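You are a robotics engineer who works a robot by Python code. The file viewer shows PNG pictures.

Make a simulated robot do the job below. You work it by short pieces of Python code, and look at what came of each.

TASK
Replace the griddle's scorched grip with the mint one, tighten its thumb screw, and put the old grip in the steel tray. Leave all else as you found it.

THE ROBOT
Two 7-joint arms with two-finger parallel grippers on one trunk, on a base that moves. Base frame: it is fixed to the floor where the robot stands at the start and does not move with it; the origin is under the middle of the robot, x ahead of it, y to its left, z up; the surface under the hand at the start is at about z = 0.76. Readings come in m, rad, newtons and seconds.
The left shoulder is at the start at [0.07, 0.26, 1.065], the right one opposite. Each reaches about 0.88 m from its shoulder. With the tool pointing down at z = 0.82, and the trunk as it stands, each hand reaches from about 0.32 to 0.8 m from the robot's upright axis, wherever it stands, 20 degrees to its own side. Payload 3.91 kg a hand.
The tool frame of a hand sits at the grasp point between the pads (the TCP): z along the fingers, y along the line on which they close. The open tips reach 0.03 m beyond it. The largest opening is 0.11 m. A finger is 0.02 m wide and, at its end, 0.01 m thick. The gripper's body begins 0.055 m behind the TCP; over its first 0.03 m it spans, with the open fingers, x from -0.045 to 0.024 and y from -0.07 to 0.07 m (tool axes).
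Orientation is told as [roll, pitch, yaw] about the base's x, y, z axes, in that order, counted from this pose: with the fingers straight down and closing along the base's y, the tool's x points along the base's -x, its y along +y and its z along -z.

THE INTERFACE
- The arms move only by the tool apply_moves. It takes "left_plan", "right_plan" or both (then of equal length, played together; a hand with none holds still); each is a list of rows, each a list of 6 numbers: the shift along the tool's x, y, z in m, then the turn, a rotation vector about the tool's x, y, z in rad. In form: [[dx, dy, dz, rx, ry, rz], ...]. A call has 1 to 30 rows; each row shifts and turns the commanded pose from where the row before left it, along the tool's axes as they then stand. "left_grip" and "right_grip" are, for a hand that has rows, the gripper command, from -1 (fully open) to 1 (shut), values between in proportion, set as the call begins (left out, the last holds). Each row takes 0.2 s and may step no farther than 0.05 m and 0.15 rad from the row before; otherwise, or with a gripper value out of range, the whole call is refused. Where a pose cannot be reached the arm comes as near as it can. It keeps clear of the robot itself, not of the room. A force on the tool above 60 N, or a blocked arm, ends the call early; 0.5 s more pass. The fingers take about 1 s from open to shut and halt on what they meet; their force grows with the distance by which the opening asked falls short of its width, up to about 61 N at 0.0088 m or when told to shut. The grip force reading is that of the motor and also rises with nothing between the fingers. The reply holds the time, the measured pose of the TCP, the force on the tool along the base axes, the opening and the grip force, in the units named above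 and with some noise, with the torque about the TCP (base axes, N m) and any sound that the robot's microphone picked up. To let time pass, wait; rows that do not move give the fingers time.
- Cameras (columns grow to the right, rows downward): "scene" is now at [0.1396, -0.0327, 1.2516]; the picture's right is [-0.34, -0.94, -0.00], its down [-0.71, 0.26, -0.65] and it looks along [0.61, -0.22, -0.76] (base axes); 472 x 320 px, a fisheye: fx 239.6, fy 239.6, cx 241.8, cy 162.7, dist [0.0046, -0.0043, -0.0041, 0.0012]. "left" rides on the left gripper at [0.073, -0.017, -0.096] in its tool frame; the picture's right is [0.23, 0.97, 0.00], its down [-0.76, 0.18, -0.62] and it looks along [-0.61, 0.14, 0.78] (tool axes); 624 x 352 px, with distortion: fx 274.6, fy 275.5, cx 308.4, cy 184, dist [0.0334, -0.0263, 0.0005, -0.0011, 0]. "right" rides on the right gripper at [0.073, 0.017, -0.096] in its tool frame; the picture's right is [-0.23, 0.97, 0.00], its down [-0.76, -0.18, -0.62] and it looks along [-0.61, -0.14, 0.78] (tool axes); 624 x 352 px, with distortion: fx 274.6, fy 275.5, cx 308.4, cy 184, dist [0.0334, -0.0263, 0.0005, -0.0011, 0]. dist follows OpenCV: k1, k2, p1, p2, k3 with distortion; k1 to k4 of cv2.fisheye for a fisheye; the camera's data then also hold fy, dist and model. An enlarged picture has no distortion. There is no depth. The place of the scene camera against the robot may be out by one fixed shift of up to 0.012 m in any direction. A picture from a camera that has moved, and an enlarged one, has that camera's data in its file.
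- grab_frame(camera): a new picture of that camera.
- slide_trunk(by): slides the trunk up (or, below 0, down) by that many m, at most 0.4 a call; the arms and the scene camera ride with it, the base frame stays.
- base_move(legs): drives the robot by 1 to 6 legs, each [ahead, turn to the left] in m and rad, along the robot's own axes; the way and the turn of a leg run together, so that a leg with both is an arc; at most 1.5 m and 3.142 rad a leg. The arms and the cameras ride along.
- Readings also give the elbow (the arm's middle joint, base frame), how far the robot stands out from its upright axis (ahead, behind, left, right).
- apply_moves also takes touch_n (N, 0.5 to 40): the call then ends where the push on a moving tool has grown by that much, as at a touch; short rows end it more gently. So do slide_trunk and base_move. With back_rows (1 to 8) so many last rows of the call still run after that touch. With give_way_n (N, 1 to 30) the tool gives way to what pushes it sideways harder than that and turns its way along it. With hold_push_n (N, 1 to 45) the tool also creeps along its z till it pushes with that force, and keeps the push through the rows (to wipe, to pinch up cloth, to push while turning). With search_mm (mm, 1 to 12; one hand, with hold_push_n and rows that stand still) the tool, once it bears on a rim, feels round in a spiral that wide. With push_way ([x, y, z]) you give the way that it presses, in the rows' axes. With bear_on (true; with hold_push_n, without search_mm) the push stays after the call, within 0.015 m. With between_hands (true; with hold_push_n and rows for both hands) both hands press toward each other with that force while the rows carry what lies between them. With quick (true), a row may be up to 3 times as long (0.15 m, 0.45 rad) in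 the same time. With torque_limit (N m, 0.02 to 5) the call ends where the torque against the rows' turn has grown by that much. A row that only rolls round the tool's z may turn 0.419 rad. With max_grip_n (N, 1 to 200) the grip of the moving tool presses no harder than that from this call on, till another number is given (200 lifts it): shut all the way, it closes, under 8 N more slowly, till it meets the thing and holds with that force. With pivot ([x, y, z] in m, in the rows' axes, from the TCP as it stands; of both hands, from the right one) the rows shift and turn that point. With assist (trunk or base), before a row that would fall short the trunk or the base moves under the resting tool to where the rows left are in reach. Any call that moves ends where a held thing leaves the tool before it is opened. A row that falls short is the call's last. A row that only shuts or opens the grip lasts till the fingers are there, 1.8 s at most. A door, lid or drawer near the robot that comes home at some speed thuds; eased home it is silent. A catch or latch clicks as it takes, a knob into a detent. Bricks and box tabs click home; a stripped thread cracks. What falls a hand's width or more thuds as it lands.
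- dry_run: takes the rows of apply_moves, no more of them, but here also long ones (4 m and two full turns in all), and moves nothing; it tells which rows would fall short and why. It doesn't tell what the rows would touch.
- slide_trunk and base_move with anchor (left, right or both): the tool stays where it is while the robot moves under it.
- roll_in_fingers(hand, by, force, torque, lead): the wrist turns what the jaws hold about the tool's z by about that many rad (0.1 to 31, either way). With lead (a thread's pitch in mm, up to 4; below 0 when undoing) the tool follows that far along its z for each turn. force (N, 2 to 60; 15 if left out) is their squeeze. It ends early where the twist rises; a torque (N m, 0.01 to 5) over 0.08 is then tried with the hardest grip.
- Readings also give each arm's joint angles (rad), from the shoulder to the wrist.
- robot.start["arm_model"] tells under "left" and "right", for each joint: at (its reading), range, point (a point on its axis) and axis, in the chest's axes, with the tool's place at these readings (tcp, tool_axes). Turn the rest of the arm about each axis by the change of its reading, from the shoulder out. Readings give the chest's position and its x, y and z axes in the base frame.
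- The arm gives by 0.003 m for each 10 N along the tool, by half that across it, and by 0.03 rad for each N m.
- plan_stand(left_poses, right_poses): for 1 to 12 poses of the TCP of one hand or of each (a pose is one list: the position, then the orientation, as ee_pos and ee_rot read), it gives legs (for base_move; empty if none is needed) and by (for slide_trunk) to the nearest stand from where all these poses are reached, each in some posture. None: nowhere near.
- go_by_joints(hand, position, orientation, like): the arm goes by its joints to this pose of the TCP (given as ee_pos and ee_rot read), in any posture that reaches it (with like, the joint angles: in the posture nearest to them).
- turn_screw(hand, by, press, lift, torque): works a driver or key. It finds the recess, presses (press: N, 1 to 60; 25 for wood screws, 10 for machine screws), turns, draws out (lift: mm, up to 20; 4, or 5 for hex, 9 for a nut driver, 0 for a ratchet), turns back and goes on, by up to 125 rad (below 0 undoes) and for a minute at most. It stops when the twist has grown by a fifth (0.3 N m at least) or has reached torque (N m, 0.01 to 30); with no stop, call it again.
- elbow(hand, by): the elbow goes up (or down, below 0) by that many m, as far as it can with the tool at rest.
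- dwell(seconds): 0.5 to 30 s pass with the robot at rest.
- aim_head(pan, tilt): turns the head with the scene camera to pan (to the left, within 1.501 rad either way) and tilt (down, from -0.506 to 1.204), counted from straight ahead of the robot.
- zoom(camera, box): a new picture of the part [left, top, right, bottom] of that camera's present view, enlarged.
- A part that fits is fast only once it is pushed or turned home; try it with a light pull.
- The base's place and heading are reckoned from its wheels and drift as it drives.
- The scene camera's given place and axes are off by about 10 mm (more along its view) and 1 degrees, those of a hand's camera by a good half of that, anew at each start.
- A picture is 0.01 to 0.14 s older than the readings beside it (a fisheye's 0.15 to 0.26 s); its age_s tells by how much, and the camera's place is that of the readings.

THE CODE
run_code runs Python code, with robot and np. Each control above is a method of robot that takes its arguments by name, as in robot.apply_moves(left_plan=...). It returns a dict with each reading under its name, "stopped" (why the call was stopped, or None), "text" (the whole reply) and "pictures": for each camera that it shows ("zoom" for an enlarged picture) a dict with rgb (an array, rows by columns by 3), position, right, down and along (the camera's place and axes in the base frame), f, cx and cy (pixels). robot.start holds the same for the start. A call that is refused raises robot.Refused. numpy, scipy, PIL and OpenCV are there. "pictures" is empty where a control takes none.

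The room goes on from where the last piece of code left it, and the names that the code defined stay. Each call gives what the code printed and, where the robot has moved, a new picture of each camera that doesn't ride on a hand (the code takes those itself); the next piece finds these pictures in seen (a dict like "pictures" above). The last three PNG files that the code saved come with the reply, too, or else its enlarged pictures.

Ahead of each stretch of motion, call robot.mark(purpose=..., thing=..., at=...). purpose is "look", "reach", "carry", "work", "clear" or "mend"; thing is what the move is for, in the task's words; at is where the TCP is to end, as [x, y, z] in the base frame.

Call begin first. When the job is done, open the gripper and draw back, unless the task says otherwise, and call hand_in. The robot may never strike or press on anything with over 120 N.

Request:
begin()

```text
The code runs in /workdir/runs/start0.
clock: 0.0
left_ee_pos: [0.5269, 0.0353, 1.0677]
left_ee_rot: [-0.001, 0.0, 0.0]
left_force: [-0.3, -0.1, 0.2]
left_ft_torque: [-0.01, -0.01, 0.03]
left_width: 0.1101
left_grip_force: 0.1
left_joint angles: [2.566, -0.117, -2.454, 1.491, -0.578, 1.052, -3.007]
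left_elbow: [0.292, 0.1939, 1.3637]
right_ee_pos: [0.4492, -0.2788, 0.9835]
right_ee_rot: [-0.002, 0.001, 0.0]
right_force: [0.3, -0.9, -0.7]
right_ft_torque: [0.0, 0.01, 0.0]
right_width: 0.1101
right_grip_force: 0.0
right_joint angles: [2.239, 0.709, -1.873, 2.08, -1.459, 0.506, 2.896]
right_elbow: [0.3179, -0.4826, 1.2478]
trunk travel left (down, up): [-0.575, 0.365]
robot x, y, heading: [0.0008, 0.001, 0.003]
stands out: [0.572, 0.284, 0.323, 0.558]
chest position: [-0.0004, -0.0008, 1.0655]
chest axes: [[1.0, 0.0, -0.0002], [0.0, 1.0, 0.0002], [0.0002, -0.0002, 1.0]]
head pan, tilt: [-0.349, 0.864]
at 0 s; pictures: scene
```

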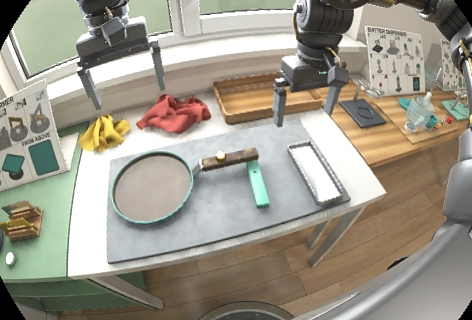

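```python
import numpy as np, cv2
from PIL import Image
print(robot.start.keys())
for k,v in robot.start.items():
    if k not in('pictures','text'): print(k,v)
p=robot.start['pictures']['scene']
print({k:v for k,v in p.items() if k!='rgb'})
z=robot.zoom(camera='scene',box=[180,130,290,220])
print(z['text'])
print({k:v for k,v in z['pictures']['zoom'].items() if k!='rgb'}, z['pictures']['zoom']['rgb'].shape)
Image.fromarray(z['pictures']['zoom']['rgb']).save('z1.png')
l=robot.grab_frame(camera='left'); r=robot.grab_frame(camera='right')
Image.fromarray(l['pictures']['left']['rgb']).save('l.png')
Image.fromarray(r['pictures']['right']['rgb']).save('r.png')
```

```text
dict_keys(['stopped', 'text', 'clock', 'left_ee_pos', 'left_ee_rot', 'left_force', 'left_ft_torque', 'left_width', 'left_grip_force', 'left_joint angles', 'left_elbow', 'right_ee_pos', 'right_ee_rot', 'right_force', 'right_ft_torque', 'right_width', 'right_grip_force', 'right_joint angles', 'right_elbow', 'trunk travel left (down, up)', 'robot x, y, heading', 'stands out', 'chest position', 'chest axes', 'head pan, tilt', 'pictures', 'arm_model'])
stopped None
clock 0.0
left_ee_pos [0.5269, 0.0353, 1.0677]
left_ee_rot [-0.001, 0.0, 0.0]
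left_force [-0.3, -0.1, 0.2]
left_ft_torque [-0.01, -0.01, 0.03]
left_width 0.1101
left_grip_force 0.1
left_joint angles [2.566, -0.117, -2.454, 1.491, -0.578, 1.052, -3.007]
left_elbow [0.292, 0.1939, 1.3637]
right_ee_pos [0.4492, -0.2788, 0.9835]
right_ee_rot [-0.002, 0.001, 0.0]
right_force [0.3, -0.9, -0.7]
right_ft_torque [0.0, 0.01, 0.0]
right_width 0.1101
right_grip_force 0.0
right_joint angles [2.239, 0.709, -1.873, 2.08, -1.459, 0.506, 2.896]
right_elbow [0.3179, -0.4826, 1.2478]
trunk travel left (down, up) [-0.575, 0.365]
robot x, y, heading [0.0008, 0.001, 0.003]
stands out [0.572, 0.284, 0.323, 0.558]
chest position [-0.0004, -0.0008, 1.0655]
chest axes [[1.0, 0.0, -0.0002], [0.0, 1.0, 0.0002], [0.0002, -0.0002, 1.0]]
head pan, tilt [-0.349, 0.864]
arm_model {'left': {'at': [2.56511, -0.11781, -2.45323, 1.49034, -0.57683, 1.05278, -3.00703], 'range': [[-1.15192, 2.96706], [-0.40143, 2.56563], [-2.56563, 2.56563], [0.03491, 2.51327], [-1.46608, 1.46608], [-2.00713, 2.00713], [-3.00197, 3.00197]], 'point': [[0.0698, 0.188, 0.0001], [0.0698, 0.2603, 0.0], [0.1313, 0.247, 0.0946], [0.2934, 0.1963, 0.3001], [0.4591, 0.0461, 0.2308], [0.5259, 0.0371, 0.1925], [0.5259, 0.0371, 0.1375]], 'axis': [[0.0, -1.0, 0.0002], [-0.8385, 0.0001, 0.5449], [-0.5412, 0.1174, -0.8327], [0.5821, 0.7669, -0.2702], [-0.4906, 0.0662, -0.8689], [0.1342, 0.991, -0.0002], [-0.0002, 0.0002, 1.0]], 'slides': [False, False, False, False, False, False, False], 'tcp': [0.5259, 0.0371, 0.0025], 'tool_axes': [[-1.0, 0.0, -0.0002], [0.0, 1.0, -0.0002], [0.0002, -0.0002, -1.0]]}, 'right': {'at': [2.23943, 0.70808, -1.87204, 2.08113, -1.45997, 0.50667, 2.8955], 'range': [[-1.15192, 2.96706], [-0.40143, 2.56563], [-2.56563, 2.56563], [0.03491, 2.51327], [-1.46608, 1.46608], [-2.00713, 2.00713], [-3.00197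, 3.00197]], 'point': [[0.0698, -0.1876, 0.0001], [0.0698, -0.26, 0.0001], [0.1375, -0.3338, 0.0536], [0.3161, -0.4835, 0.1831], [0.4108, -0.2695, 0.1756], [0.4473, -0.2788, 0.1078], [0.4473, -0.2788, 0.0528]], 'axis': [[0.0, -1.0, 0.0002], [0.6201, -0.0001, -0.7845], [0.596, -0.6503, 0.4712], [-0.4408, 0.2255, 0.8688], [0.8479, -0.213, 0.4855], [0.244, 0.9698, -0.0006], [0.0, -0.0006, -1.0]], 'slides': [False, False, False, False, False, False, False], 'tcp': [0.4473, -0.2789, -0.0822], 'tool_axes': [[-1.0, 0.0003, 0.0], [0.0003, 1.0, -0.0006], [0.0, -0.0006, -1.0]]}}
{'position': array([ 0.1396, -0.0327,  1.2516]), 'right': array([-3.418e-01, -9.398e-01, -1.000e-04]), 'down': array([-0.7144,  0.2599, -0.6497]), 'along': array([ 0.6106, -0.222 , -0.7602]), 'f': 239.6, 'cx': 241.8, 'cy': 162.7, 'fy': 239.6, 'dist': array([ 0.0046, -0.0043, -0.0041,  0.0012]), 'model': 'fisheye', 'age_s': 0.172}
4.13 times; it has an f, cx and cy of its own
{'position': array([ 0.1396, -0.0327,  1.2516]), 'right': array([-3.418e-01, -9.398e-01, -1.000e-04]), 'down': array([-0.7144,  0.2599, -0.6497]), 'along': array([ 0.6106, -0.222 , -0.7602]), 'f': 989.3, 'cx': 266.1, 'cy': 181.7, 'age_s': 0.172} (472, 472, 3)
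at 0 s; pictures: z1.png, l.png, r.png
```

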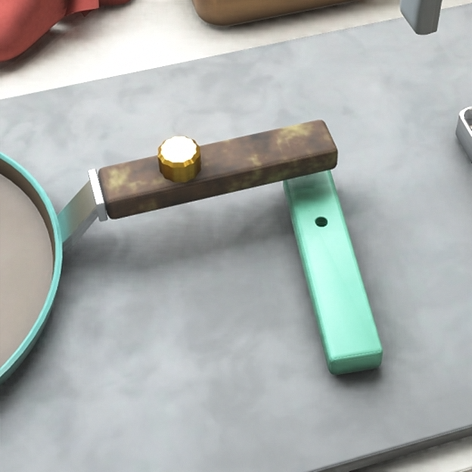

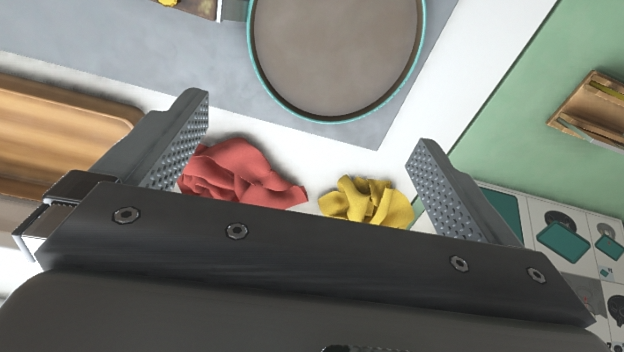

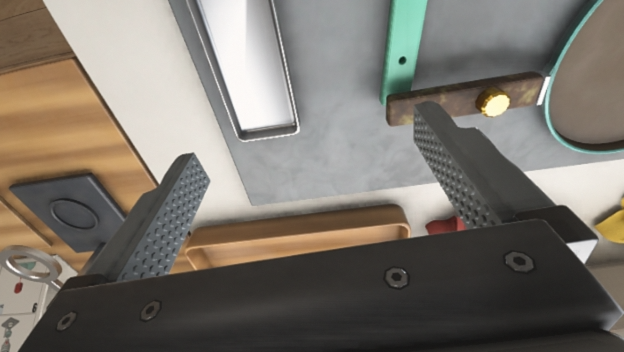

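```python
def Z(cam,box,name):
    z=robot.zoom(camera=cam,box=box)
    p=z['pictures']['zoom']
    Image.fromarray(p['rgb']).save(name+'.png')
    print(name,z['text'],p['rgb'].shape,{k:v for k,v in p.items() if k!='rgb'})
    return p
def G(cam,name=None):
    p=robot.grab_frame(camera=cam)['pictures'][cam]
    if name: Image.fromarray(p['rgb']).save(name+'.png')
    return p
def ray(p,u,v):
    f=p['f']; fy=p.get('fy',f)
    if 'dist' in p and p['dist'] is not None:
        K=np.array([[f,0,p['cx']],[0,fy,p['cy']],[0,0,1.]])
        pt=np.array([[[u,v]]],float)
        if p.get('model')=='fisheye': x,y=cv2.fisheye.undistortPoints(pt,K,np.array(p['dist'],float))[0,0]
        else: x,y=cv2.undistortPoints(pt,K,np.array(p['dist'],float))[0,0]
    else:
        x=(u-p['cx'])/f; y=(v-p['cy'])/fy
    d=x*np.array(p['right'])+y*np.array(p['down'])+np.array(p['along'])
    return np.array(p['position'],float),d/np.linalg.norm(d)
def onz(p,u,v,z):
    o,d=ray(p,u,v); return o+d*(z-o[2])/d[2]
def tri(*obs):
    A=np.zeros((3,3));b=np.zeros(3);R=[]
    for p,u,v in obs:
        o,d=ray(p,u,v);M=np.eye(3)-np.outer(d,d);A+=M;b+=M@o;R.append((o,M))
    X=np.linalg.solve(A,b)
    return X,[round(float(np.linalg.norm(M@(X-o))),4) for o,M in R]
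def proj(p,X):
    X=np.array(X,float)-p['position']
    c=np.array([X@p['right'],X@p['down'],X@p['along']])
    f=p['f']; fy=p.get('fy',f)
    if 'dist' in p and p['dist'] is not None:
        K=np.array([[f,0,p['cx']],[0,fy,p['cy']],[0,0,1.]])
        if p.get('model')=='fisheye': return cv2.fisheye.projectPoints(c.reshape(1,1,3),np.zeros(3),np.zeros(3),K,np.array(p['dist'],float))[0][0,0]
        return cv2.projectPoints(c.reshape(1,1,3),np.zeros(3),np.zeros(3),K,np.array(p['dist'],float))[0][0,0]
    return np.array([p['cx']+f*c[0]/c[2],p['cy']+fy*c[1]/c[2]])
np.set_printoptions(precision=4,suppress=True)
s1=z['pictures']['zoom']
s2=Z('scene',[185,135,265,185],'s2')
r1=Z('right',[360,0,580,140],'r1')
l1=Z('left',[130,0,280,60],'l1')
```

```text
s2 5.79 times; it has an f, cx and cy of its own (472, 472, 3) {'position': array([ 0.1396, -0.0327,  1.2516]), 'right': array([-0.3418, -0.9398, -0.0001]), 'down': array([-0.7144,  0.2599, -0.6497]), 'along': array([ 0.6106, -0.222 , -0.7602]), 'f': 1387.9, 'cx': 336.5, 'cy': 251.9, 'age_s': 0.172}
r1 2.47 times; it has an f, cx and cy of its own (350, 624, 3) {'position': array([ 0.3744, -0.2622,  1.079 ]), 'right': array([0.2276, 0.9738, 0.0001]), 'down': array([ 0.7617, -0.1781,  0.6228]), 'along': array([ 0.6065, -0.1417, -0.7823]), 'f': 677.6, 'cx': -90.4, 'cy': 457.6, 'age_s': 0.044}
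l1 4.21 times; it has an f, cx and cy of its own (350, 624, 3) {'position': array([0.4538, 0.0204, 1.1635]), 'right': array([-0.2269,  0.9739,  0.0003]), 'down': array([0.7624, 0.1775, 0.6223]), 'along': array([ 0.606 ,  0.1415, -0.7828]), 'f': 1154.8, 'cx': 741.6, 'cy': 806.5, 'age_s': 0.015}
at 0 s; pictures: s2.png, r1.png, l1.png
```

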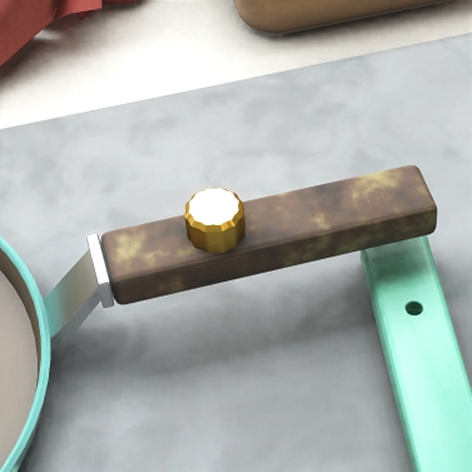

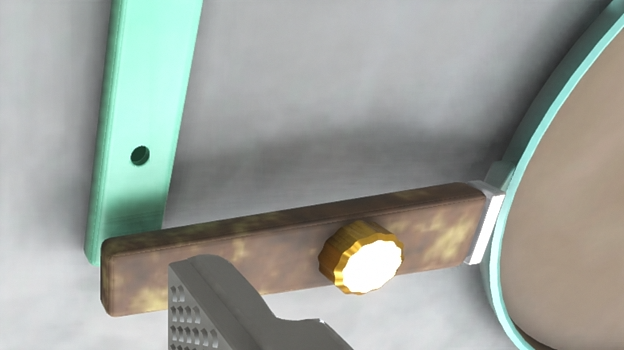

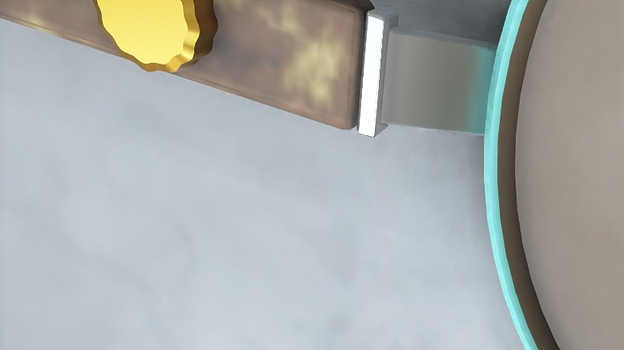

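```python
print('screw top',tri((s2,214.5,206),(r1,368,266)))
print('mint hole',tri((s2,414,308.5),(r1,140,155.5)))
print('collar far',tri((s2,92,235),(r1,474,264)), tri((l1,367,135),(r1,474,264)),tri((l1,367,135),(s2,92,235)))
print('collar near',tri((s2,104,283),(r1,499,196)), tri((l1,376,15),(r1,499,196)),tri((l1,376,15),(s2,104,283)))
print('grip end far',tri((s2,417,166),(r1,112,316)))
print('grip end near',tri((s2,436,206),(r1,112,251)))
s3=Z('scene',[235,150,290,215],'s3')
s4=Z('scene',[275,125,365,215],'s4')
s5=Z('scene',[100,135,215,235],'s5')
```

```text
screw top (array([ 0.5146, -0.1165,  0.8337]), [0.0006, 0.0006])
mint hole (array([ 0.4693, -0.1882,  0.7891]), [0.0009, 0.0009])
collar far (array([ 0.5311, -0.067 ,  0.8185]), [0.0002, 0.0002]) (array([ 0.5286, -0.0651,  0.817 ]), [0.0035, 0.0035]) (array([ 0.5245, -0.0643,  0.8243]), [0.0024, 0.0024])
collar near (array([ 0.504 , -0.0655,  0.8188]), [0.0002, 0.0002]) (array([ 0.5015, -0.0635,  0.8174]), [0.0034, 0.0034]) (array([ 0.4979, -0.0628,  0.8245]), [0.0024, 0.0024])
grip end far (array([ 0.5218, -0.2089,  0.8181]), [0.0001, 0.0001])
grip end near (array([ 0.4937, -0.2071,  0.8203]), [0.0017, 0.0017])
s3 7.08 times; it has an f, cx and cy of its own (472, 472, 3) {'position': array([ 0.1396, -0.0327,  1.2516]), 'right': array([-0.3418, -0.9398, -0.0001]), 'down': array([-0.7144,  0.2599, -0.6497]), 'along': array([ 0.6106, -0.222 , -0.7602]), 'f': 1695.7, 'cx': 84.3, 'cy': 90.7, 'age_s': 0.172}
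s4 4.53 times; it has an f, cx and cy of its own (472, 472, 3) {'position': array([ 0.1396, -0.0327,  1.2516]), 'right': array([-0.3418, -0.9398, -0.0001]), 'down': array([-0.7144,  0.2599, -0.6497]), 'along': array([ 0.6106, -0.222 , -0.7602]), 'f': 1085.4, 'cx': -151.9, 'cy': 197.9, 'age_s': 0.172}
s5 3.37 times; it has an f, cx and cy of its own (472, 472, 3) {'position': array([ 0.1396, -0.0327,  1.2516]), 'right': array([-0.3418, -0.9398, -0.0001]), 'down': array([-0.7144,  0.2599, -0.6497]), 'along': array([ 0.6106, -0.222 , -0.7602]), 'f': 807.8, 'cx': 562.8, 'cy': 145.7, 'age_s': 0.172}
at 0 s; pictures: s3.png, s4.png, s5.png
```

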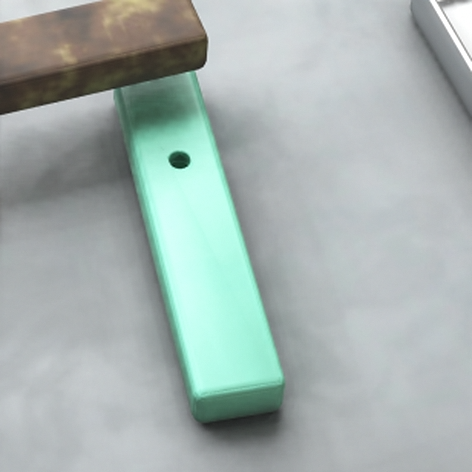

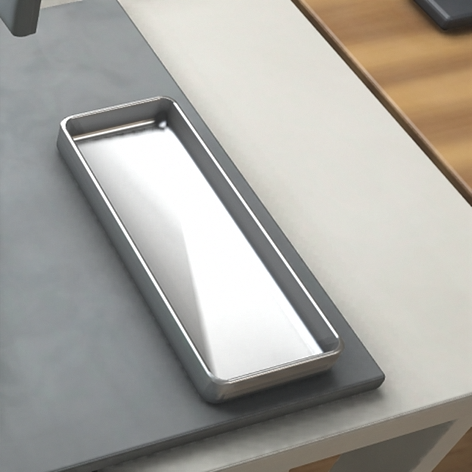

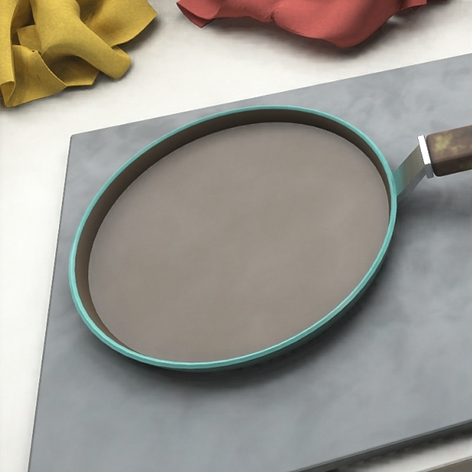

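```python
h1=Z('scene',[255,0,385,135],'h1')
h2=Z('scene',[60,0,190,120],'h2')
r2=Z('right',[150,0,340,160],'r2')
r0=r['pictures']['right']; l0=l['pictures']['left']; s0=robot.start['pictures']['scene']
print('board far right corner',tri((r0,252,205),(s0,300,117)))
for nm,uv in dict(nl=(194,393),nr=(283,383),hole=(179.5,159.5),fl=(117,90)).items(): print(nm,onz(s3,*uv,0.789))
for nm,uv in dict(fl=(58,120),fr=(170,94),nl=(216,386),nr=(345,351)).items(): print('tray',nm,onz(s4,*uv,0.787))
print('board near right',onz(s4,385,376,0.77))
```

```text
h1 2.34 times; it has an f, cx and cy of its own (472, 472, 3) {'position': array([ 0.1396, -0.0327,  1.2516]), 'right': array([-0.3418, -0.9398, -0.0001]), 'down': array([-0.7144,  0.2599, -0.6497]), 'along': array([ 0.6106, -0.222 , -0.7602]), 'f': 561.6, 'cx': -16.2, 'cy': 537.2, 'age_s': 0.172}
h2 1.98 times; it has an f, cx and cy of its own (472, 472, 3) {'position': array([ 0.1396, -0.0327,  1.2516]), 'right': array([-0.3418, -0.9398, -0.0001]), 'down': array([-0.7144,  0.2599, -0.6497]), 'along': array([ 0.6106, -0.222 , -0.7602]), 'f': 474.2, 'cx': 577.1, 'cy': 537.5, 'age_s': 0.172}
r2 2.21 times; it has an f, cx and cy of its own (350, 624, 3) {'position': array([ 0.3744, -0.2622,  1.079 ]), 'right': array([0.2276, 0.9738, 0.0001]), 'down': array([ 0.7617, -0.1781,  0.6228]), 'along': array([ 0.6065, -0.1417, -0.7823]), 'f': 608.1, 'cx': 450.6, 'cy': 402.6, 'age_s': 0.044}
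board far right corner (array([ 0.6102, -0.3953,  0.8017]), [0.0025, 0.0025])
nl [ 0.3831 -0.1576  0.789 ]
nr [ 0.3769 -0.1851  0.789 ]
hole [ 0.4704 -0.1881  0.789 ]
fl [ 0.5075 -0.1789  0.789 ]
tray fl [ 0.5275 -0.3077  0.787 ]
tray fr [ 0.5241 -0.3825  0.787 ]
tray nl [ 0.337  -0.2965  0.787 ]
tray nr [ 0.3323 -0.3684  0.787 ]
board near right [ 0.3198 -0.3906  0.77  ]
at 0 s; pictures: h1.png, h2.png, r2.png
```

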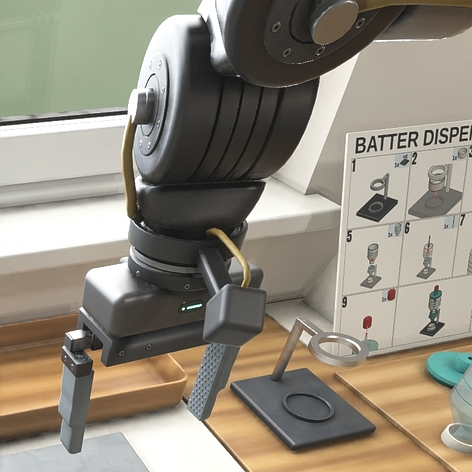

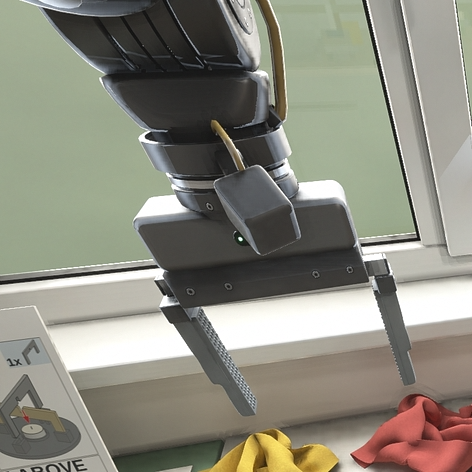

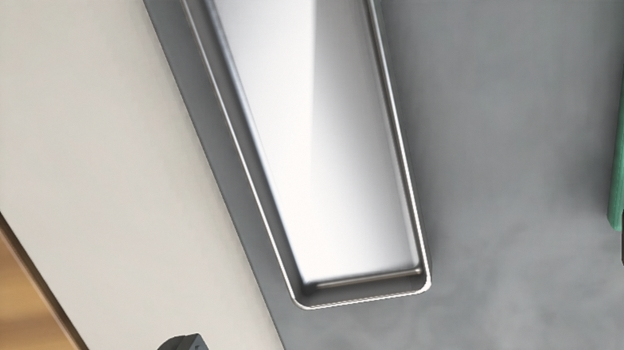

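```python
from scipy.spatial.transform import Rotation as Rot
R0=np.diag([-1.,1,-1])
def RM(rpy): return Rot.from_euler('xyz',rpy).as_matrix()@R0
def RPY(M): return Rot.from_matrix(M@R0.T).as_euler('xyz')
def pose(st,h): return np.array(st[h+'_ee_pos']),RM(st[h+'_ee_rot'])
st=robot.start
def draw(p,pts,name,scale=1,col=(255,0,0)):
    im=cv2.resize(p['rgb'],None,fx=scale,fy=scale,interpolation=cv2.INTER_CUBIC).copy()
    for X in pts:
        u,v=proj(p,X)
        cv2.circle(im,(int(round(((u+.5)*scale-.5)*16)),int(round(((v+.5)*scale-.5)*16))),24,col,-1,cv2.LINE_AA,4)
    Image.fromarray(im).save(name+'.png')
def tips(st,h):
    P,M=pose(st,h); w=st[h+'_width']/2
    return [P+M@np.array([x,s*(w+t),zz]) for s in(-1,1) for x in(-.01,.01) for t in (0,.01) for zz in (.03,)]
draw(l0,tips(st,'left'),'a',2); draw(r0,tips(st,'right'),'b',2); draw(h2,tips(st,'left'),'c',2)
```

```text
at 0 s; pictures: a.png, b.png, c.png
```

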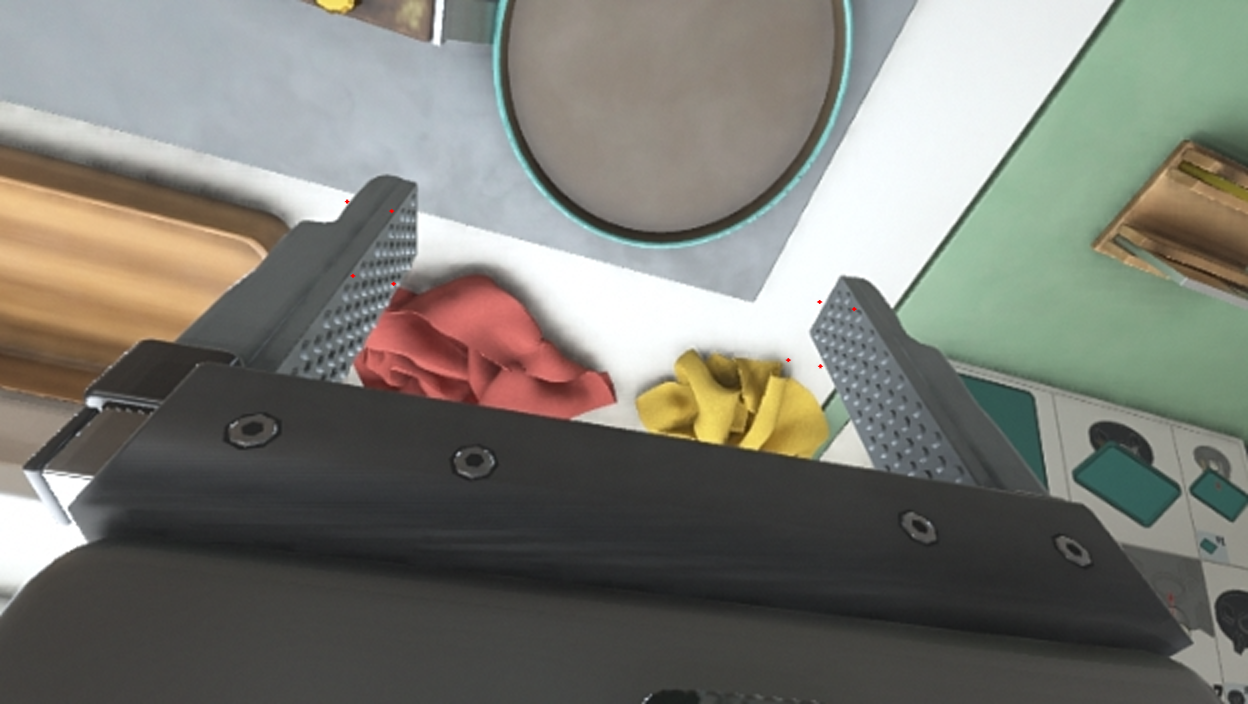

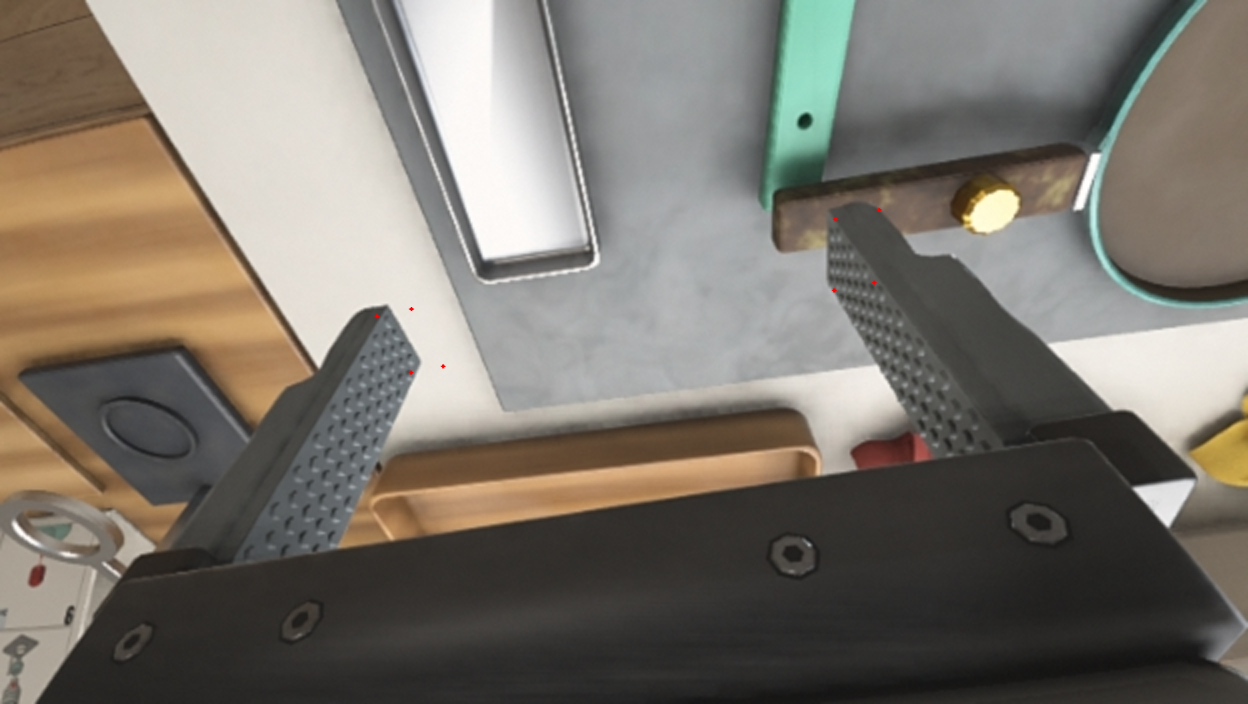

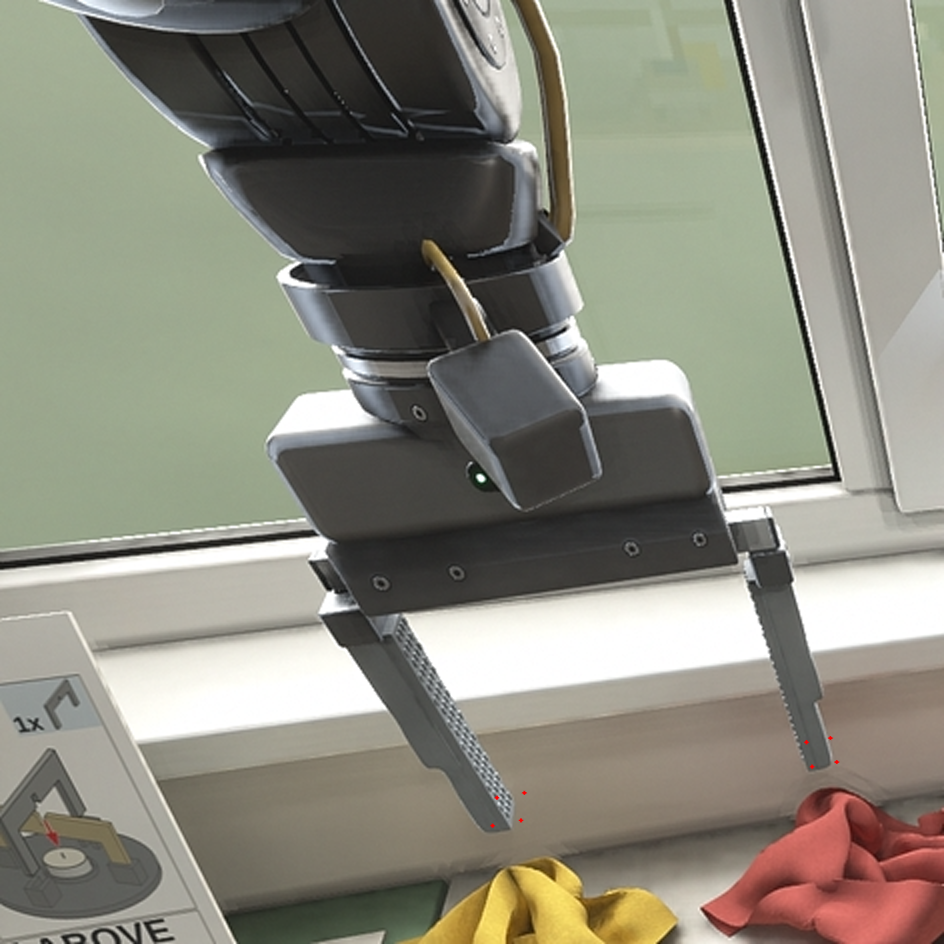

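```python
def grid(p,name,step=20,scale=2,crop=None):
    im=p['rgb']; x0=y0=0
    if crop: x0,y0,x1,y1=crop; im=im[y0:y1,x0:x1]
    im=cv2.resize(im,None,fx=scale,fy=scale,interpolation=cv2.INTER_CUBIC).copy()
    H,W=im.shape[:2]
    for u in range((x0//step+1)*step,x0+W//scale,step):
        X=int(round((u-x0+.5)*scale-.5)); cv2.line(im,(X,0),(X,6),(255,0,0),1); cv2.putText(im,str(u),(X-10,18),0,.35,(255,0,0),1)
        for v in range((y0//step+1)*step,y0+H//scale,step):
            Y=int(round((v-y0+.5)*scale-.5)); im[Y,max(X-1,0):X+2]=(255,0,0); im[max(Y-1,0):Y+2,X]=(255,0,0)
    for v in range((y0//step+1)*step,y0+H//scale,step):
        Y=int(round((v-y0+.5)*scale-.5)); cv2.line(im,(0,Y),(6,Y),(255,0,0),1); cv2.putText(im,str(v),(8,Y+4),0,.35,(255,0,0),1)
    Image.fromarray(im).save(name+'.png')
lf1=Z('left',[150,80,254,140],'lf1'); lf2=Z('left',[370,128,474,188],'lf2')
rf1=Z('right',[140,140,244,200],'rf1'); rf2=Z('right',[375,92,479,152],'rf2')
Image.fromarray(np.vstack([np.hstack([lf1['rgb'],lf2['rgb']]),np.hstack([rf1['rgb'],rf2['rgb']])])).save('m.png')
import os
for n in('lf1','lf2','rf1','rf2'): os.remove(n+'.png')
```

```text
lf1 5.87 times; it has an f, cx and cy of its own (350, 624, 3) {'position': array([0.4538, 0.0204, 1.1635]), 'right': array([-0.2269,  0.9739,  0.0003]), 'down': array([0.7624, 0.1775, 0.6223]), 'along': array([ 0.606 ,  0.1415, -0.7828]), 'f': 1612.6, 'cx': 931.1, 'cy': 605.6, 'age_s': 0.015}
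lf2 5.86 times; it has an f, cx and cy of its own (350, 624, 3) {'position': array([0.4538, 0.0204, 1.1635]), 'right': array([-0.2269,  0.9739,  0.0003]), 'down': array([0.7624, 0.1775, 0.6223]), 'along': array([ 0.606 ,  0.1415, -0.7828]), 'f': 1610.3, 'cx': -350.7, 'cy': 326.6, 'age_s': 0.015}
rf1 5.87 times; it has an f, cx and cy of its own (350, 624, 3) {'position': array([ 0.3744, -0.2622,  1.079 ]), 'right': array([0.2276, 0.9738, 0.0001]), 'down': array([ 0.7617, -0.1781,  0.6228]), 'along': array([ 0.6065, -0.1417, -0.7823]), 'f': 1612.6, 'cx': 989.5, 'cy': 256.9, 'age_s': 0.044}
rf2 5.87 times; it has an f, cx and cy of its own (350, 624, 3) {'position': array([ 0.3744, -0.2622,  1.079 ]), 'right': array([0.2276, 0.9738, 0.0001]), 'down': array([ 0.7617, -0.1781,  0.6228]), 'along': array([ 0.6065, -0.1417, -0.7823]), 'f': 1612.6, 'cx': -380.6, 'cy': 536.5, 'age_s': 0.044}
at 0 s; pictures: m.png
```

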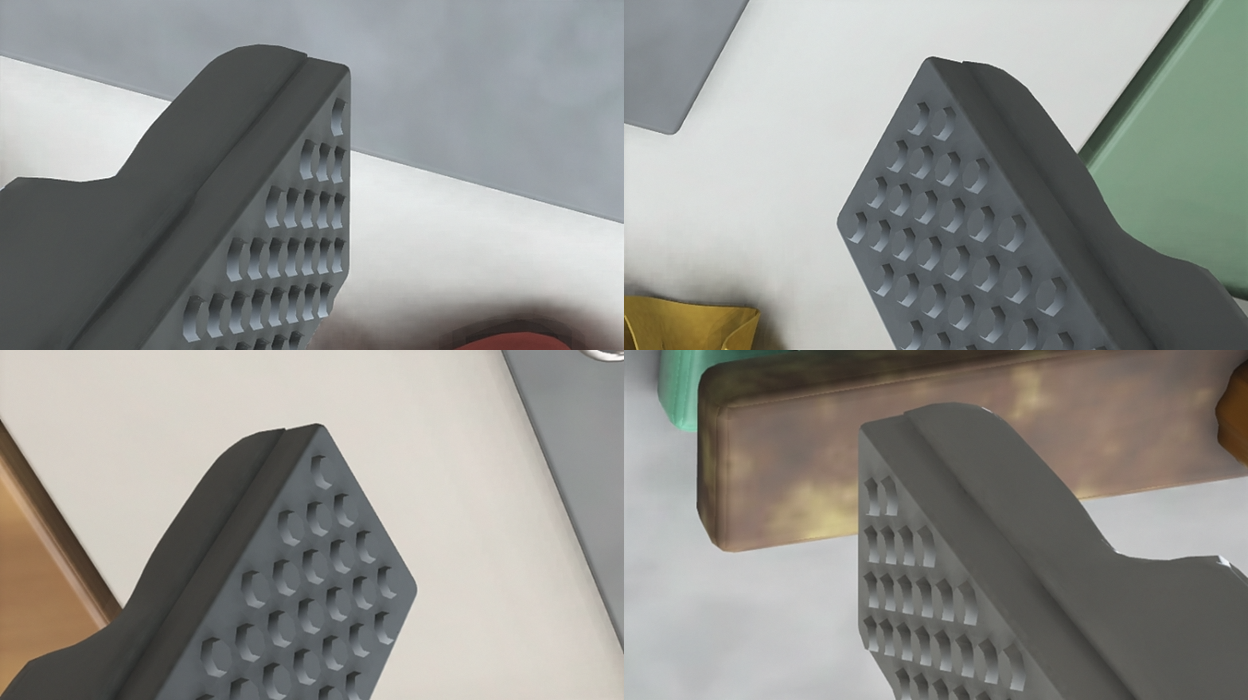

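```python
from scipy.optimize import least_squares
CAL={c:np.zeros(6) for c in('scene','left','right')}
def fix(p,cam,d=None):
    d=CAL[cam] if d is None else d
    C=np.array([p['right'],p['down'],p['along']]).T
    q=dict(p); q['position']=np.array(p['position'])+C@d[:3]
    C2=C@Rot.from_rotvec(d[3:]).as_matrix()
    q['right'],q['down'],q['along']=C2.T
    return q
FING=[]  # cam,p,state,sx,sy,u,v
def addf(cam,p,st,hand,sx,sy,u,v,sig=1.5):
    P,M=pose(st,hand); FING.append((cam,p,P,M,st[hand+'_width']/2,sx,sy,u,v,sig))
addf('left',lf1,st,'left',1,-1,351,64);addf('left',lf1,st,'left',-1,-1,350,279)
addf('left',lf2,st,'left',1,1,305,55);addf('left',lf2,st,'left',-1,1,211,223)
addf('right',rf1,st,'right',1,-1,322,71);addf('right',rf1,st,'right',-1,-1,419,239)
addf('right',rf2,st,'right',1,1,234,73);addf('right',rf2,st,'right',-1,1,234,293)
OBS={}
def ob(name,cam,p,u,v,sig=1.5): OBS.setdefault(name,[]).append((cam,p,u,v,sig))
ob('screw','scene',s2,214.5,206);ob('screw','right',r1,368,266)
ob('hole','scene',s3,179.5,159.5);ob('hole','right',r1,140,155.5)
ob('cf','scene',s2,92,235,3);ob('cf','right',r1,474,264,2);ob('cf','left',l1,367,135,3)
ob('cn','scene',s2,104,283,3);ob('cn','right',r1,499,196,2);ob('cn','left',l1,376,15,3)
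ob('bfl','scene',s5,71,134);ob('bfl','left',lf2,52,134,3)
def BA(verbose=True):
    names=[n for n in OBS if len(OBS[n])>1]; cams=['scene','left','right']
    X0=[tri(*[(fix(p,c),u,v) for c,p,u,v,s in OBS[n]])[0] for n in names]
    x0=np.concatenate([np.concatenate([CAL[c] for c in cams]),np.zeros(3),np.concatenate(X0)])
    def res(x,lab=None):
        D={c:x[6*i:6*i+6] for i,c in enumerate(cams)}; g=x[18:21]; X=x[21:].reshape(-1,3); out=[]
        for c in cams:
            k=1 if c=='scene' else .55
            out+=list(D[c][:3]/(.008*k))+list(D[c][3:]/(.012*k))
        out+=list(g/np.array([.0005,.0005,.001]))
        for cam,p,P,M,w,sx,sy,u,v,sig in FING:
            e=proj(fix(p,cam,D[cam]),P+M@np.array([sx*(.01+g[0]),sy*(w+g[1]),.03+g[2]]))-(u,v); out+=list(e/sig)
            if lab is not None: lab.append(('fing',cam,e))
        for n,Xn in zip(names,X):
            for c,p,u,v,s in OBS[n]:
                e=proj(fix(p,c,D[c]),Xn)-(u,v); out+=list(e/s)
                if lab is not None: lab.append((n,c,e))
        return np.array(out)
    so=least_squares(res,x0,x_scale=.001,loss='soft_l1',f_scale=2)
    x=so.x; cov=np.linalg.inv(so.jac.T@so.jac); sd=np.sqrt(np.diag(cov))
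    for i,c in enumerate(cams): CAL[c]=x[6*i:6*i+6]; print(c,CAL[c],sd[6*i:6*i+6])
    print('finger',x[18:21])
    PT={n:x[21+3*i:24+3*i] for i,n in enumerate(names)}
    for i,n in enumerate(names): print(n,PT[n],sd[21+3*i:24+3*i])
    if verbose:
        lab=[];res(x,lab); print('; '.join('%s %s %.1f %.1f'%(a,b[0],*e) for a,b,e in lab))
    return PT
PT=BA()
def rows_to(P0,M0,P1,M1,n=None,step=.04,rstep=.13,smooth=False,rv=None):
    rv=Rot.from_matrix(M1@M0.T).as_rotvec() if rv is None else np.array(rv)
    if n is None: n=max(1,int(np.ceil(max(np.linalg.norm(P1-P0)/step,np.linalg.norm(rv)/rstep))))
    return path_rows(P0,M0,[(P0+(P1-P0)*t,Rot.from_rotvec(rv*t).as_matrix()@M0) for t in np.arange(1,n+1)/n])
def path_rows(P,M,poses):
    rows=[]
    for P1,M1 in poses:
        rows.append([float(a) for a in np.r_[M.T@(P1-P),Rot.from_matrix(M.T@M1).as_rotvec()]]); P,M=P1,M1
    return rows
def tilt(yaw,th):  # hand leaning back toward its camera side by th
    return Rot.from_euler('z',yaw).as_matrix()@Rot.from_euler('y',-th).as_matrix()@R0
print(tilt(np.pi/2,np.pi/4))
PR,MR=pose(st,'right');PL,ML=pose(st,'left')
for th in (35,45):
    t=np.radians(th)
    ps=[(np.array([.508,-.195,.82]),tilt(1.50,t)),(np.array([.50,-.31,.83]),tilt(1.50,t)),(np.array([.38,-.335,.805]),tilt(-.05,t)),(np.array([.395,-.175,.80]),tilt(-.17,t))]
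    d=robot.dry_run(right_plan=path_rows(PR,MR,ps)); print(th,d['text'])
```

```text
scene [-0.0006 -0.0006  0.0053  0.0014  0.0013  0.0038] [0.0039 0.0052 0.0043 0.0092 0.007  0.0106]
left [-0.0066  0.0065 -0.001  -0.0048  0.0012  0.003 ] [0.0009 0.001  0.0014 0.0049 0.0055 0.0018]
right [ 0.0045  0.0008  0.0053  0.001  -0.004  -0.0016] [0.0009 0.0009 0.0014 0.0052 0.0057 0.002 ]
finger [-0.0001  0.0001 -0.    ]
screw [ 0.5158 -0.1175  0.8345] [0.0016 0.0012 0.0029]
hole [ 0.4709 -0.1879  0.7909] [0.0017 0.0011 0.0038]
cf [ 0.5329 -0.0684  0.8189] [0.0016 0.0012 0.0028]
cn [ 0.5059 -0.067   0.8194] [0.0014 0.0011 0.0027]
bfl [0.6761 0.1867 0.7683] [0.0063 0.005  0.0102]
fing l 0.2 0.7; fing l -0.2 -0.9; fing l 0.0 -1.7; fing l -0.2 2.1; fing r -0.9 -1.6; fing r 0.9 1.7; fing r 0.3 2.6; fing r -0.2 -2.9; screw s 0.5 0.7; screw r 0.4 0.7; hole s -0.2 -0.2; hole r -0.2 -0.2; cf s -0.8 -0.9; cf r -0.3 0.1; cf l 0.4 -0.7; cn s -0.4 -1.1; cn r -0.2 -0.9; cn l -0.3 0.6; bfl s 0.1 -0.0; bfl l 0.2 0.1
[[-0.     -1.      0.    ]
 [-0.7071  0.      0.7071]
 [-0.7071  0.     -0.7071]]
35 right hand would fall short: row 3, 4 (row 3: joint 3, 4 at its end (1 is at the shoulder); short by 0.036 m and 0.419 rad; the last pose is in reach with the trunk moved by 0.05 m; with assist the robot looks for a place from which the rows are in reach)
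45 right hand would fall short: row 3, 4 (row 3: joint 3, 4 at its end (1 is at the shoulder); short by 0.039 m and 0.471 rad; the last pose is in reach with the trunk moved by 0.05 m; with assist the robot looks for a place from which the rows are in reach)
at 0 s; pictures: scene
```

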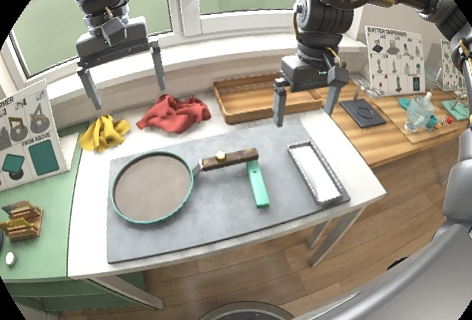

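```python
def seq(th,off):
    t=np.radians(th); o=np.array(off)
    ps=[(np.array([.506,-.25,.86]),tilt(1.50,t)),(np.array([.508,-.213,.826]),tilt(1.50,t)),(np.array([.50,-.32,.826]),tilt(1.50,t)),(np.array([.36,-.335,.85]),tilt(-.05,t)),(np.array([.36,-.335,.80]),tilt(-.05,t)),(np.array([.34,-.335,.85]),tilt(-.05,t)),(np.array([.35,-.17,.83]),tilt(-.17,t)),(np.array([.375,-.17,.797]),tilt(-.17,t)),(np.array([.36,-.17,.83]),tilt(-.17,t)),(np.array([.50,-.32,.826]),tilt(1.50,t)),(np.array([.508,-.213,.826]),tilt(1.50,t))]
    return [(P+o,M) for P,M in ps]
for th in (45,52):
  for off in ([0,0,-.08],[0,0,-.14],[0,0,-.2],[.1,0,0],[.15,0,0],[.1,0,-.05]):
    ps=seq(th,off)
    try:
        d=robot.dry_run(right_plan=path_rows(PR,MR,ps)); print(th,off,d['text'])
    except robot.Refused as e: print(th,off,'ref',e)
print(d.keys())
```

```text
45 [0, 0, -0.08] right hand would fall short: row 4, 5, 6, 7, 8, 9, 10 (row 4: joint 4 at its end (1 is at the shoulder); short by 0.034 m and 0.367 rad; another posture of the arm reaches the last pose; with assist the robot looks for a place from which the rows are in reach)
45 [0, 0, -0.14] right hand would fall short: row 4, 6, 7, 8, 9, 10 (row 4: joint 4 at its end (1 is at the shoulder); short by 0.007 m and 0.087 rad; another posture of the arm reaches the last pose; with assist the robot looks for a place from which the rows are in reach)
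45 [0, 0, -0.2] every row is in reach
45 [0.1, 0, 0] right hand would fall short: row 4, 6, 7, 8, 9, 10 (row 4: joint 3, 4 at its end (1 is at the shoulder); short by 0.007 m and 0.07 rad; another posture of the arm reaches the last pose; with assist the robot looks for a place from which the rows are in reach)
45 [0.15, 0, 0] right hand would fall short: row 7, 8, 9, 10 (row 7: joint 3, 7 at its end (1 is at the shoulder); short by 0.157 m and 0.122 rad; another posture of the arm reaches the last pose; with assist the robot looks for a place from which the rows are in reach)
45 [0.1, 0, -0.05] right hand would fall short: row 6, 7, 8, 9, 10 (row 6: joint 3, 4 at its end (1 is at the shoulder); short by 0.01 m and 0.0 rad; another posture of the arm reaches the last pose; with assist the robot looks for a place from which the rows are in reach)
52 [0, 0, -0.08] right hand would fall short: row 4, 5, 6, 7, 8, 9, 10 (row 4: joint 4 at its end (1 is at the shoulder); short by 0.033 m and 0.349 rad; another posture of the arm reaches the last pose; with assist the robot looks for a place from which the rows are in reach)
52 [0, 0, -0.14] right hand would fall short: row 4, 6, 7, 8, 9, 10 (row 4: joint 4 at its end (1 is at the shoulder); short by 0.007 m and 0.087 rad; another posture of the arm reaches the last pose; with assist the robot looks for a place from which the rows are in reach)
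52 [0, 0, -0.2] every row is in reach
52 [0.1, 0, 0] right hand would fall short: row 4, 6, 7, 8, 9, 10 (row 4: joint 4 at its end (1 is at the shoulder); short by 0.012 m and 0.122 rad; another posture of the arm reaches the last pose; with assist the robot looks for a place from which the rows are in reach)
52 [0.15, 0, 0] right hand would fall short: row 7, 8, 9, 10 (row 7: joint 3, 4, 7 at its end (1 is at the shoulder); short by 0.157 m and 0.122 rad; another posture of the arm reaches the last pose; with assist the robot looks for a place from which the rows are in reach)
52 [0.1, 0, -0.05] right hand would fall short: row 6, 7, 10, 11 (row 6: joint 4 at its end (1 is at the shoulder); short by 0.01 m and 0.0 rad; another posture of the arm reaches the last pose; with assist the robot looks for a place from which the rows are in reach)
dict_keys(['stopped', 'text', 'right hand would fall short', 'pictures'])
at 0 s; pictures: scene
```

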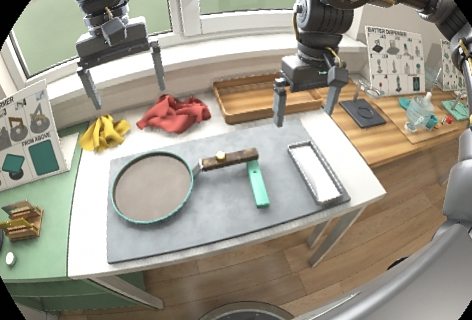

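```python
AM=robot.start['arm_model']
def fk(h,q,chest):
    m=AM[h]; T=np.eye(4); pts=[]
    for i in range(7):
        a=np.array(m['axis'][i]);a/=np.linalg.norm(a);p=np.array(m['point'][i])
        pts.append(T[:3,:3]@p+T[:3,3]+chest)
        Ri=Rot.from_rotvec(a*(q[i]-m['at'][i])).as_matrix(); Ti=np.eye(4);Ti[:3,:3]=Ri;Ti[:3,3]=p-Ri@p; T=T@Ti
    return T[:3,:3]@np.array(m['tcp'])+T[:3,3]+chest, T[:3,:3]@np.array(m['tool_axes']).T, np.array(pts)
def ik(h,P,M,q0,chest,wm=.002):
    rg=np.array(AM[h]['range']); mid=rg.mean(1); half=(rg[:,1]-rg[:,0])/2
    def f(q):
        p,m,_=fk(h,q,chest)
        return np.r_[(p-P)*10,Rot.from_matrix(m@M.T).as_rotvec()*2,wm*5*((q-mid)/half)**3,.002*(q-q0)]
    s=least_squares(f,np.clip(q0,rg[:,0]+1e-3,rg[:,1]-1e-3),bounds=(rg[:,0],rg[:,1]))
    p,m,pts=fk(h,s.x,chest)
    return s.x,np.linalg.norm(p-P),pts
ch=np.array([0,-.0008,1.2655])
q=np.array(st['right_joint angles'])
for P,M in seq(50,[0,0,0]):
    q,e,pts=ik('right',P,M,q,ch); print(P,np.round(q,2),round(e,4),pts[3],pts[5])
q=np.array(st['left_joint angles'])
for yaw in range(0,361,45):
    q,e,pts=ik('left',np.array([.516,-.1175,.853]),tilt(np.radians(yaw),0),q,ch); print(yaw,np.round(q,2),round(e,4),pts[3])
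```

```text
[ 0.506 -0.25   0.86 ] [ 1.04  0.92 -1.5   1.55 -0.68  0.41  0.66] 0.0 [ 0.2893 -0.5431  1.1383] [ 0.4957 -0.3952  0.9821]
[ 0.508 -0.213  0.826] [ 0.92  0.82 -1.38  1.48 -0.72  0.33  0.6 ] 0.0 [ 0.2966 -0.5154  1.0988] [ 0.4977 -0.3582  0.9481]
[ 0.5   -0.32   0.826] [ 0.94  0.95 -1.43  1.35 -0.77  0.55  0.44] 0.0 [ 0.2708 -0.5506  1.1252] [ 0.4897 -0.4652  0.9481]
[ 0.36  -0.335  0.85 ] [-0.33  0.85 -0.71  2.33  0.76 -0.91  0.4 ] 0.0 [ 0.0062 -0.5329  1.0087] [ 0.2146 -0.3277  0.9721]
[ 0.36  -0.335  0.8  ] [-0.27  0.86 -0.83  2.17  0.75 -0.79  0.51] 0.0 [ 0.018  -0.5318  1.0049] [ 0.2146 -0.3277  0.9221]
[ 0.34  -0.335  0.85 ] [-0.42  0.83 -0.67  2.36  0.79 -0.87  0.33] 0.0 [-0.0184 -0.5264  1.0091] [ 0.1946 -0.3277  0.9721]
[ 0.35 -0.17  0.83] [-0.42 -0.07 -0.63  2.23  1.07 -0.68 -0.59] 0.0 [-0.0608 -0.2171  0.9119] [ 0.2066 -0.1453  0.9521]
[ 0.375 -0.17   0.797] [-0.34  0.01 -0.64  2.08  1.01 -0.69 -0.39] 0.0 [-0.0325 -0.2445  0.9004] [ 0.2316 -0.1453  0.9191]
[ 0.36 -0.17  0.83] [-0.39 -0.07 -0.62  2.22  1.07 -0.7  -0.59] 0.0 [-0.0509 -0.2148  0.9087] [ 0.2166 -0.1453  0.9521]
[ 0.5   -0.32   0.826] [ 0.61 -0.23  1.09  1.41 -0.   -2.01 -2.26] 0.0393 [ 0.2953 -0.2013  0.9661] [ 0.4893 -0.4421  0.931 ]
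[ 0.508 -0.213  0.826] [ 0.53 -0.4   0.9   1.52  0.16 -2.01 -2.24] 0.0218 [ 0.2684 -0.1353  0.9675] [ 0.4967 -0.3438  0.9394]
0 [ 1.61 -0.4  -2.37  1.12 -0.74  0.32 -3.  ] 0.0123 [0.4102 0.0917 1.2562]
45 [ 1.26 -0.4  -1.56  0.63 -1.39 -0.27 -2.93] 0.0029 [0.3896 0.0831 1.1622]
90 [ 1.25 -0.4  -1.55  0.62 -1.39 -0.29 -2.15] 0.0029 [0.3894 0.0831 1.1615]
135 [ 1.25 -0.4  -1.55  0.62 -1.39 -0.29 -1.37] 0.0029 [0.3893 0.0831 1.1613]
180 [ 1.25 -0.4  -1.55  0.62 -1.39 -0.29 -0.58] 0.0029 [0.3893 0.0831 1.1613]
225 [ 1.25 -0.4  -1.55  0.62 -1.39 -0.29  0.21] 0.0029 [0.3893 0.0831 1.1613]
270 [ 1.25 -0.4  -1.55  0.62 -1.39 -0.29  0.99] 0.0029 [0.3893 0.0831 1.1613]
315 [ 1.25 -0.4  -1.55  0.62 -1.39 -0.29  1.78] 0.0029 [0.3893 0.0831 1.1612]
360 [ 1.25 -0.4  -1.54  0.62 -1.4  -0.3   2.56] 0.0029 [0.3892 0.0831 1.1609]
at 0 s; pictures: none, as the robot has not moved
```

```python
def xf(ps,b,hd,dz):
    pos=-b*np.sinc(hd/2/np.pi)*np.array([np.cos(hd/2),np.sin(hd/2),0])+[0,0,dz]
    Rz=Rot.from_euler('z',-hd).as_matrix()
    return [(Rz@(P-pos),Rz@M) for P,M in ps]
def lseq():
    return [(np.array([.52,-.04,.98]),tilt(1.7,0)),(np.array([.516,-.1175,.92]),tilt(3.4,0)),(np.array([.516,-.1175,.853]),tilt(3.4,0)),(np.array([.516,-.1175,.853]),tilt(5.0,0)),(np.array([.516,-.1175,.853]),tilt(3.4,0))]
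for b,hd,dz in [(0.1,-.2,.05),(.12,-.25,0),(.15,-.2,0),(.15,-.3,0),(.18,-.3,0),(.15,-.2,.05),(.1,-.3,.1),(0,-.3,.15),(0,-.2,.2),(.12,-.1,.05),(.12,0,.08)]:
    a=robot.dry_run(right_plan=path_rows(PR,MR,xf(seq(50,[0,0,0]),b,hd,dz)))['text']
    c=robot.dry_run(left_plan=path_rows(PL,ML,xf(lseq(),b,hd,dz)))['text']
    print(b,hd,dz,'R:',a[:130],'| L:',c[:130])
```

```text
0.1 -0.2 0.05 R: right hand would fall short: row 7, 8, 9, 10 (row 7: joint 3, 7 at its end (1 is at the shoulder); short by 0.137 m and 0.105 rad; | L: every row is in reach
0.12 -0.25 0 R: right hand would fall short: row 7, 8, 9, 10 (row 7: joint 3, 7 at its end (1 is at the shoulder); short by 0.137 m and 0.105 rad; | L: every row is in reach
0.15 -0.2 0 R: right hand would fall short: row 7, 8, 9, 10 (row 7: joint 7 at its end (1 is at the shoulder); short by 0.134 m and 0.087 rad; an | L: left hand would fall short: row 2, 3, 4, 5 (row 2: joint 3 at its end (1 is at the shoulder); short by 0.095 m and 1.641 rad; anot
0.15 -0.3 0 R: right hand would fall short: row 7, 8, 9 (row 7: joint 5, 7 at its end (1 is at the shoulder); short by 0.103 m and 0.07 rad; anot | L: every row is in reach
0.18 -0.3 0 R: right hand would fall short: row 1, 2, 3, 7, 8, 9, 10, 11 (row 1: the arm is stretched; short by 0.01 m and 0.052 rad; no clear po | L: left hand would fall short: row 1, 2, 3, 4, 5 (row 1: joint 3 at its end (1 is at the shoulder); short by 0.017 m and 0.14 rad; an
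0.15 -0.2 0.05 R: right hand would fall short: row 7, 8, 9, 10 (row 7: joint 7 at its end (1 is at the shoulder); short by 0.111 m and 0.07 rad; ano | L: left hand would fall short: row 2, 3, 4, 5 (row 2: joint 3 at its end (1 is at the shoulder); short by 0.039 m and 0.646 rad; anot
0.1 -0.3 0.1 R: right hand would fall short: row 7, 8, 9 (row 7: joint 5, 7 at its end (1 is at the shoulder); short by 0.094 m and 0.07 rad; anot | L: every row is in reach
0 -0.3 0.15 R: every row is in reach | L: every row is in reach
0 -0.2 0.2 R: every row is in reach | L: every row is in reach
0.12 -0.1 0.05 R: right hand would fall short: row 7, 8, 9, 10 (row 7: joint 3, 7 at its end (1 is at the shoulder); short by 0.143 m and 0.105 rad; | L: left hand would fall short: row 2, 3, 4, 5 (row 2: joint 2, 3 at its end (1 is at the shoulder); short by 0.026 m and 0.419 rad; a
0.12 0 0.08 R: right hand would fall short: row 7, 8, 9, 10 (row 7: joint 3 at its end (1 is at the shoulder); short by 0.144 m and 0.105 rad; an | L: left hand would fall short: row 1, 2, 3, 4, 5 (row 1: the arm would meet the robot's body; short by 0.012 m and 0.087 rad; no clea
at 0 s; pictures: scene
```

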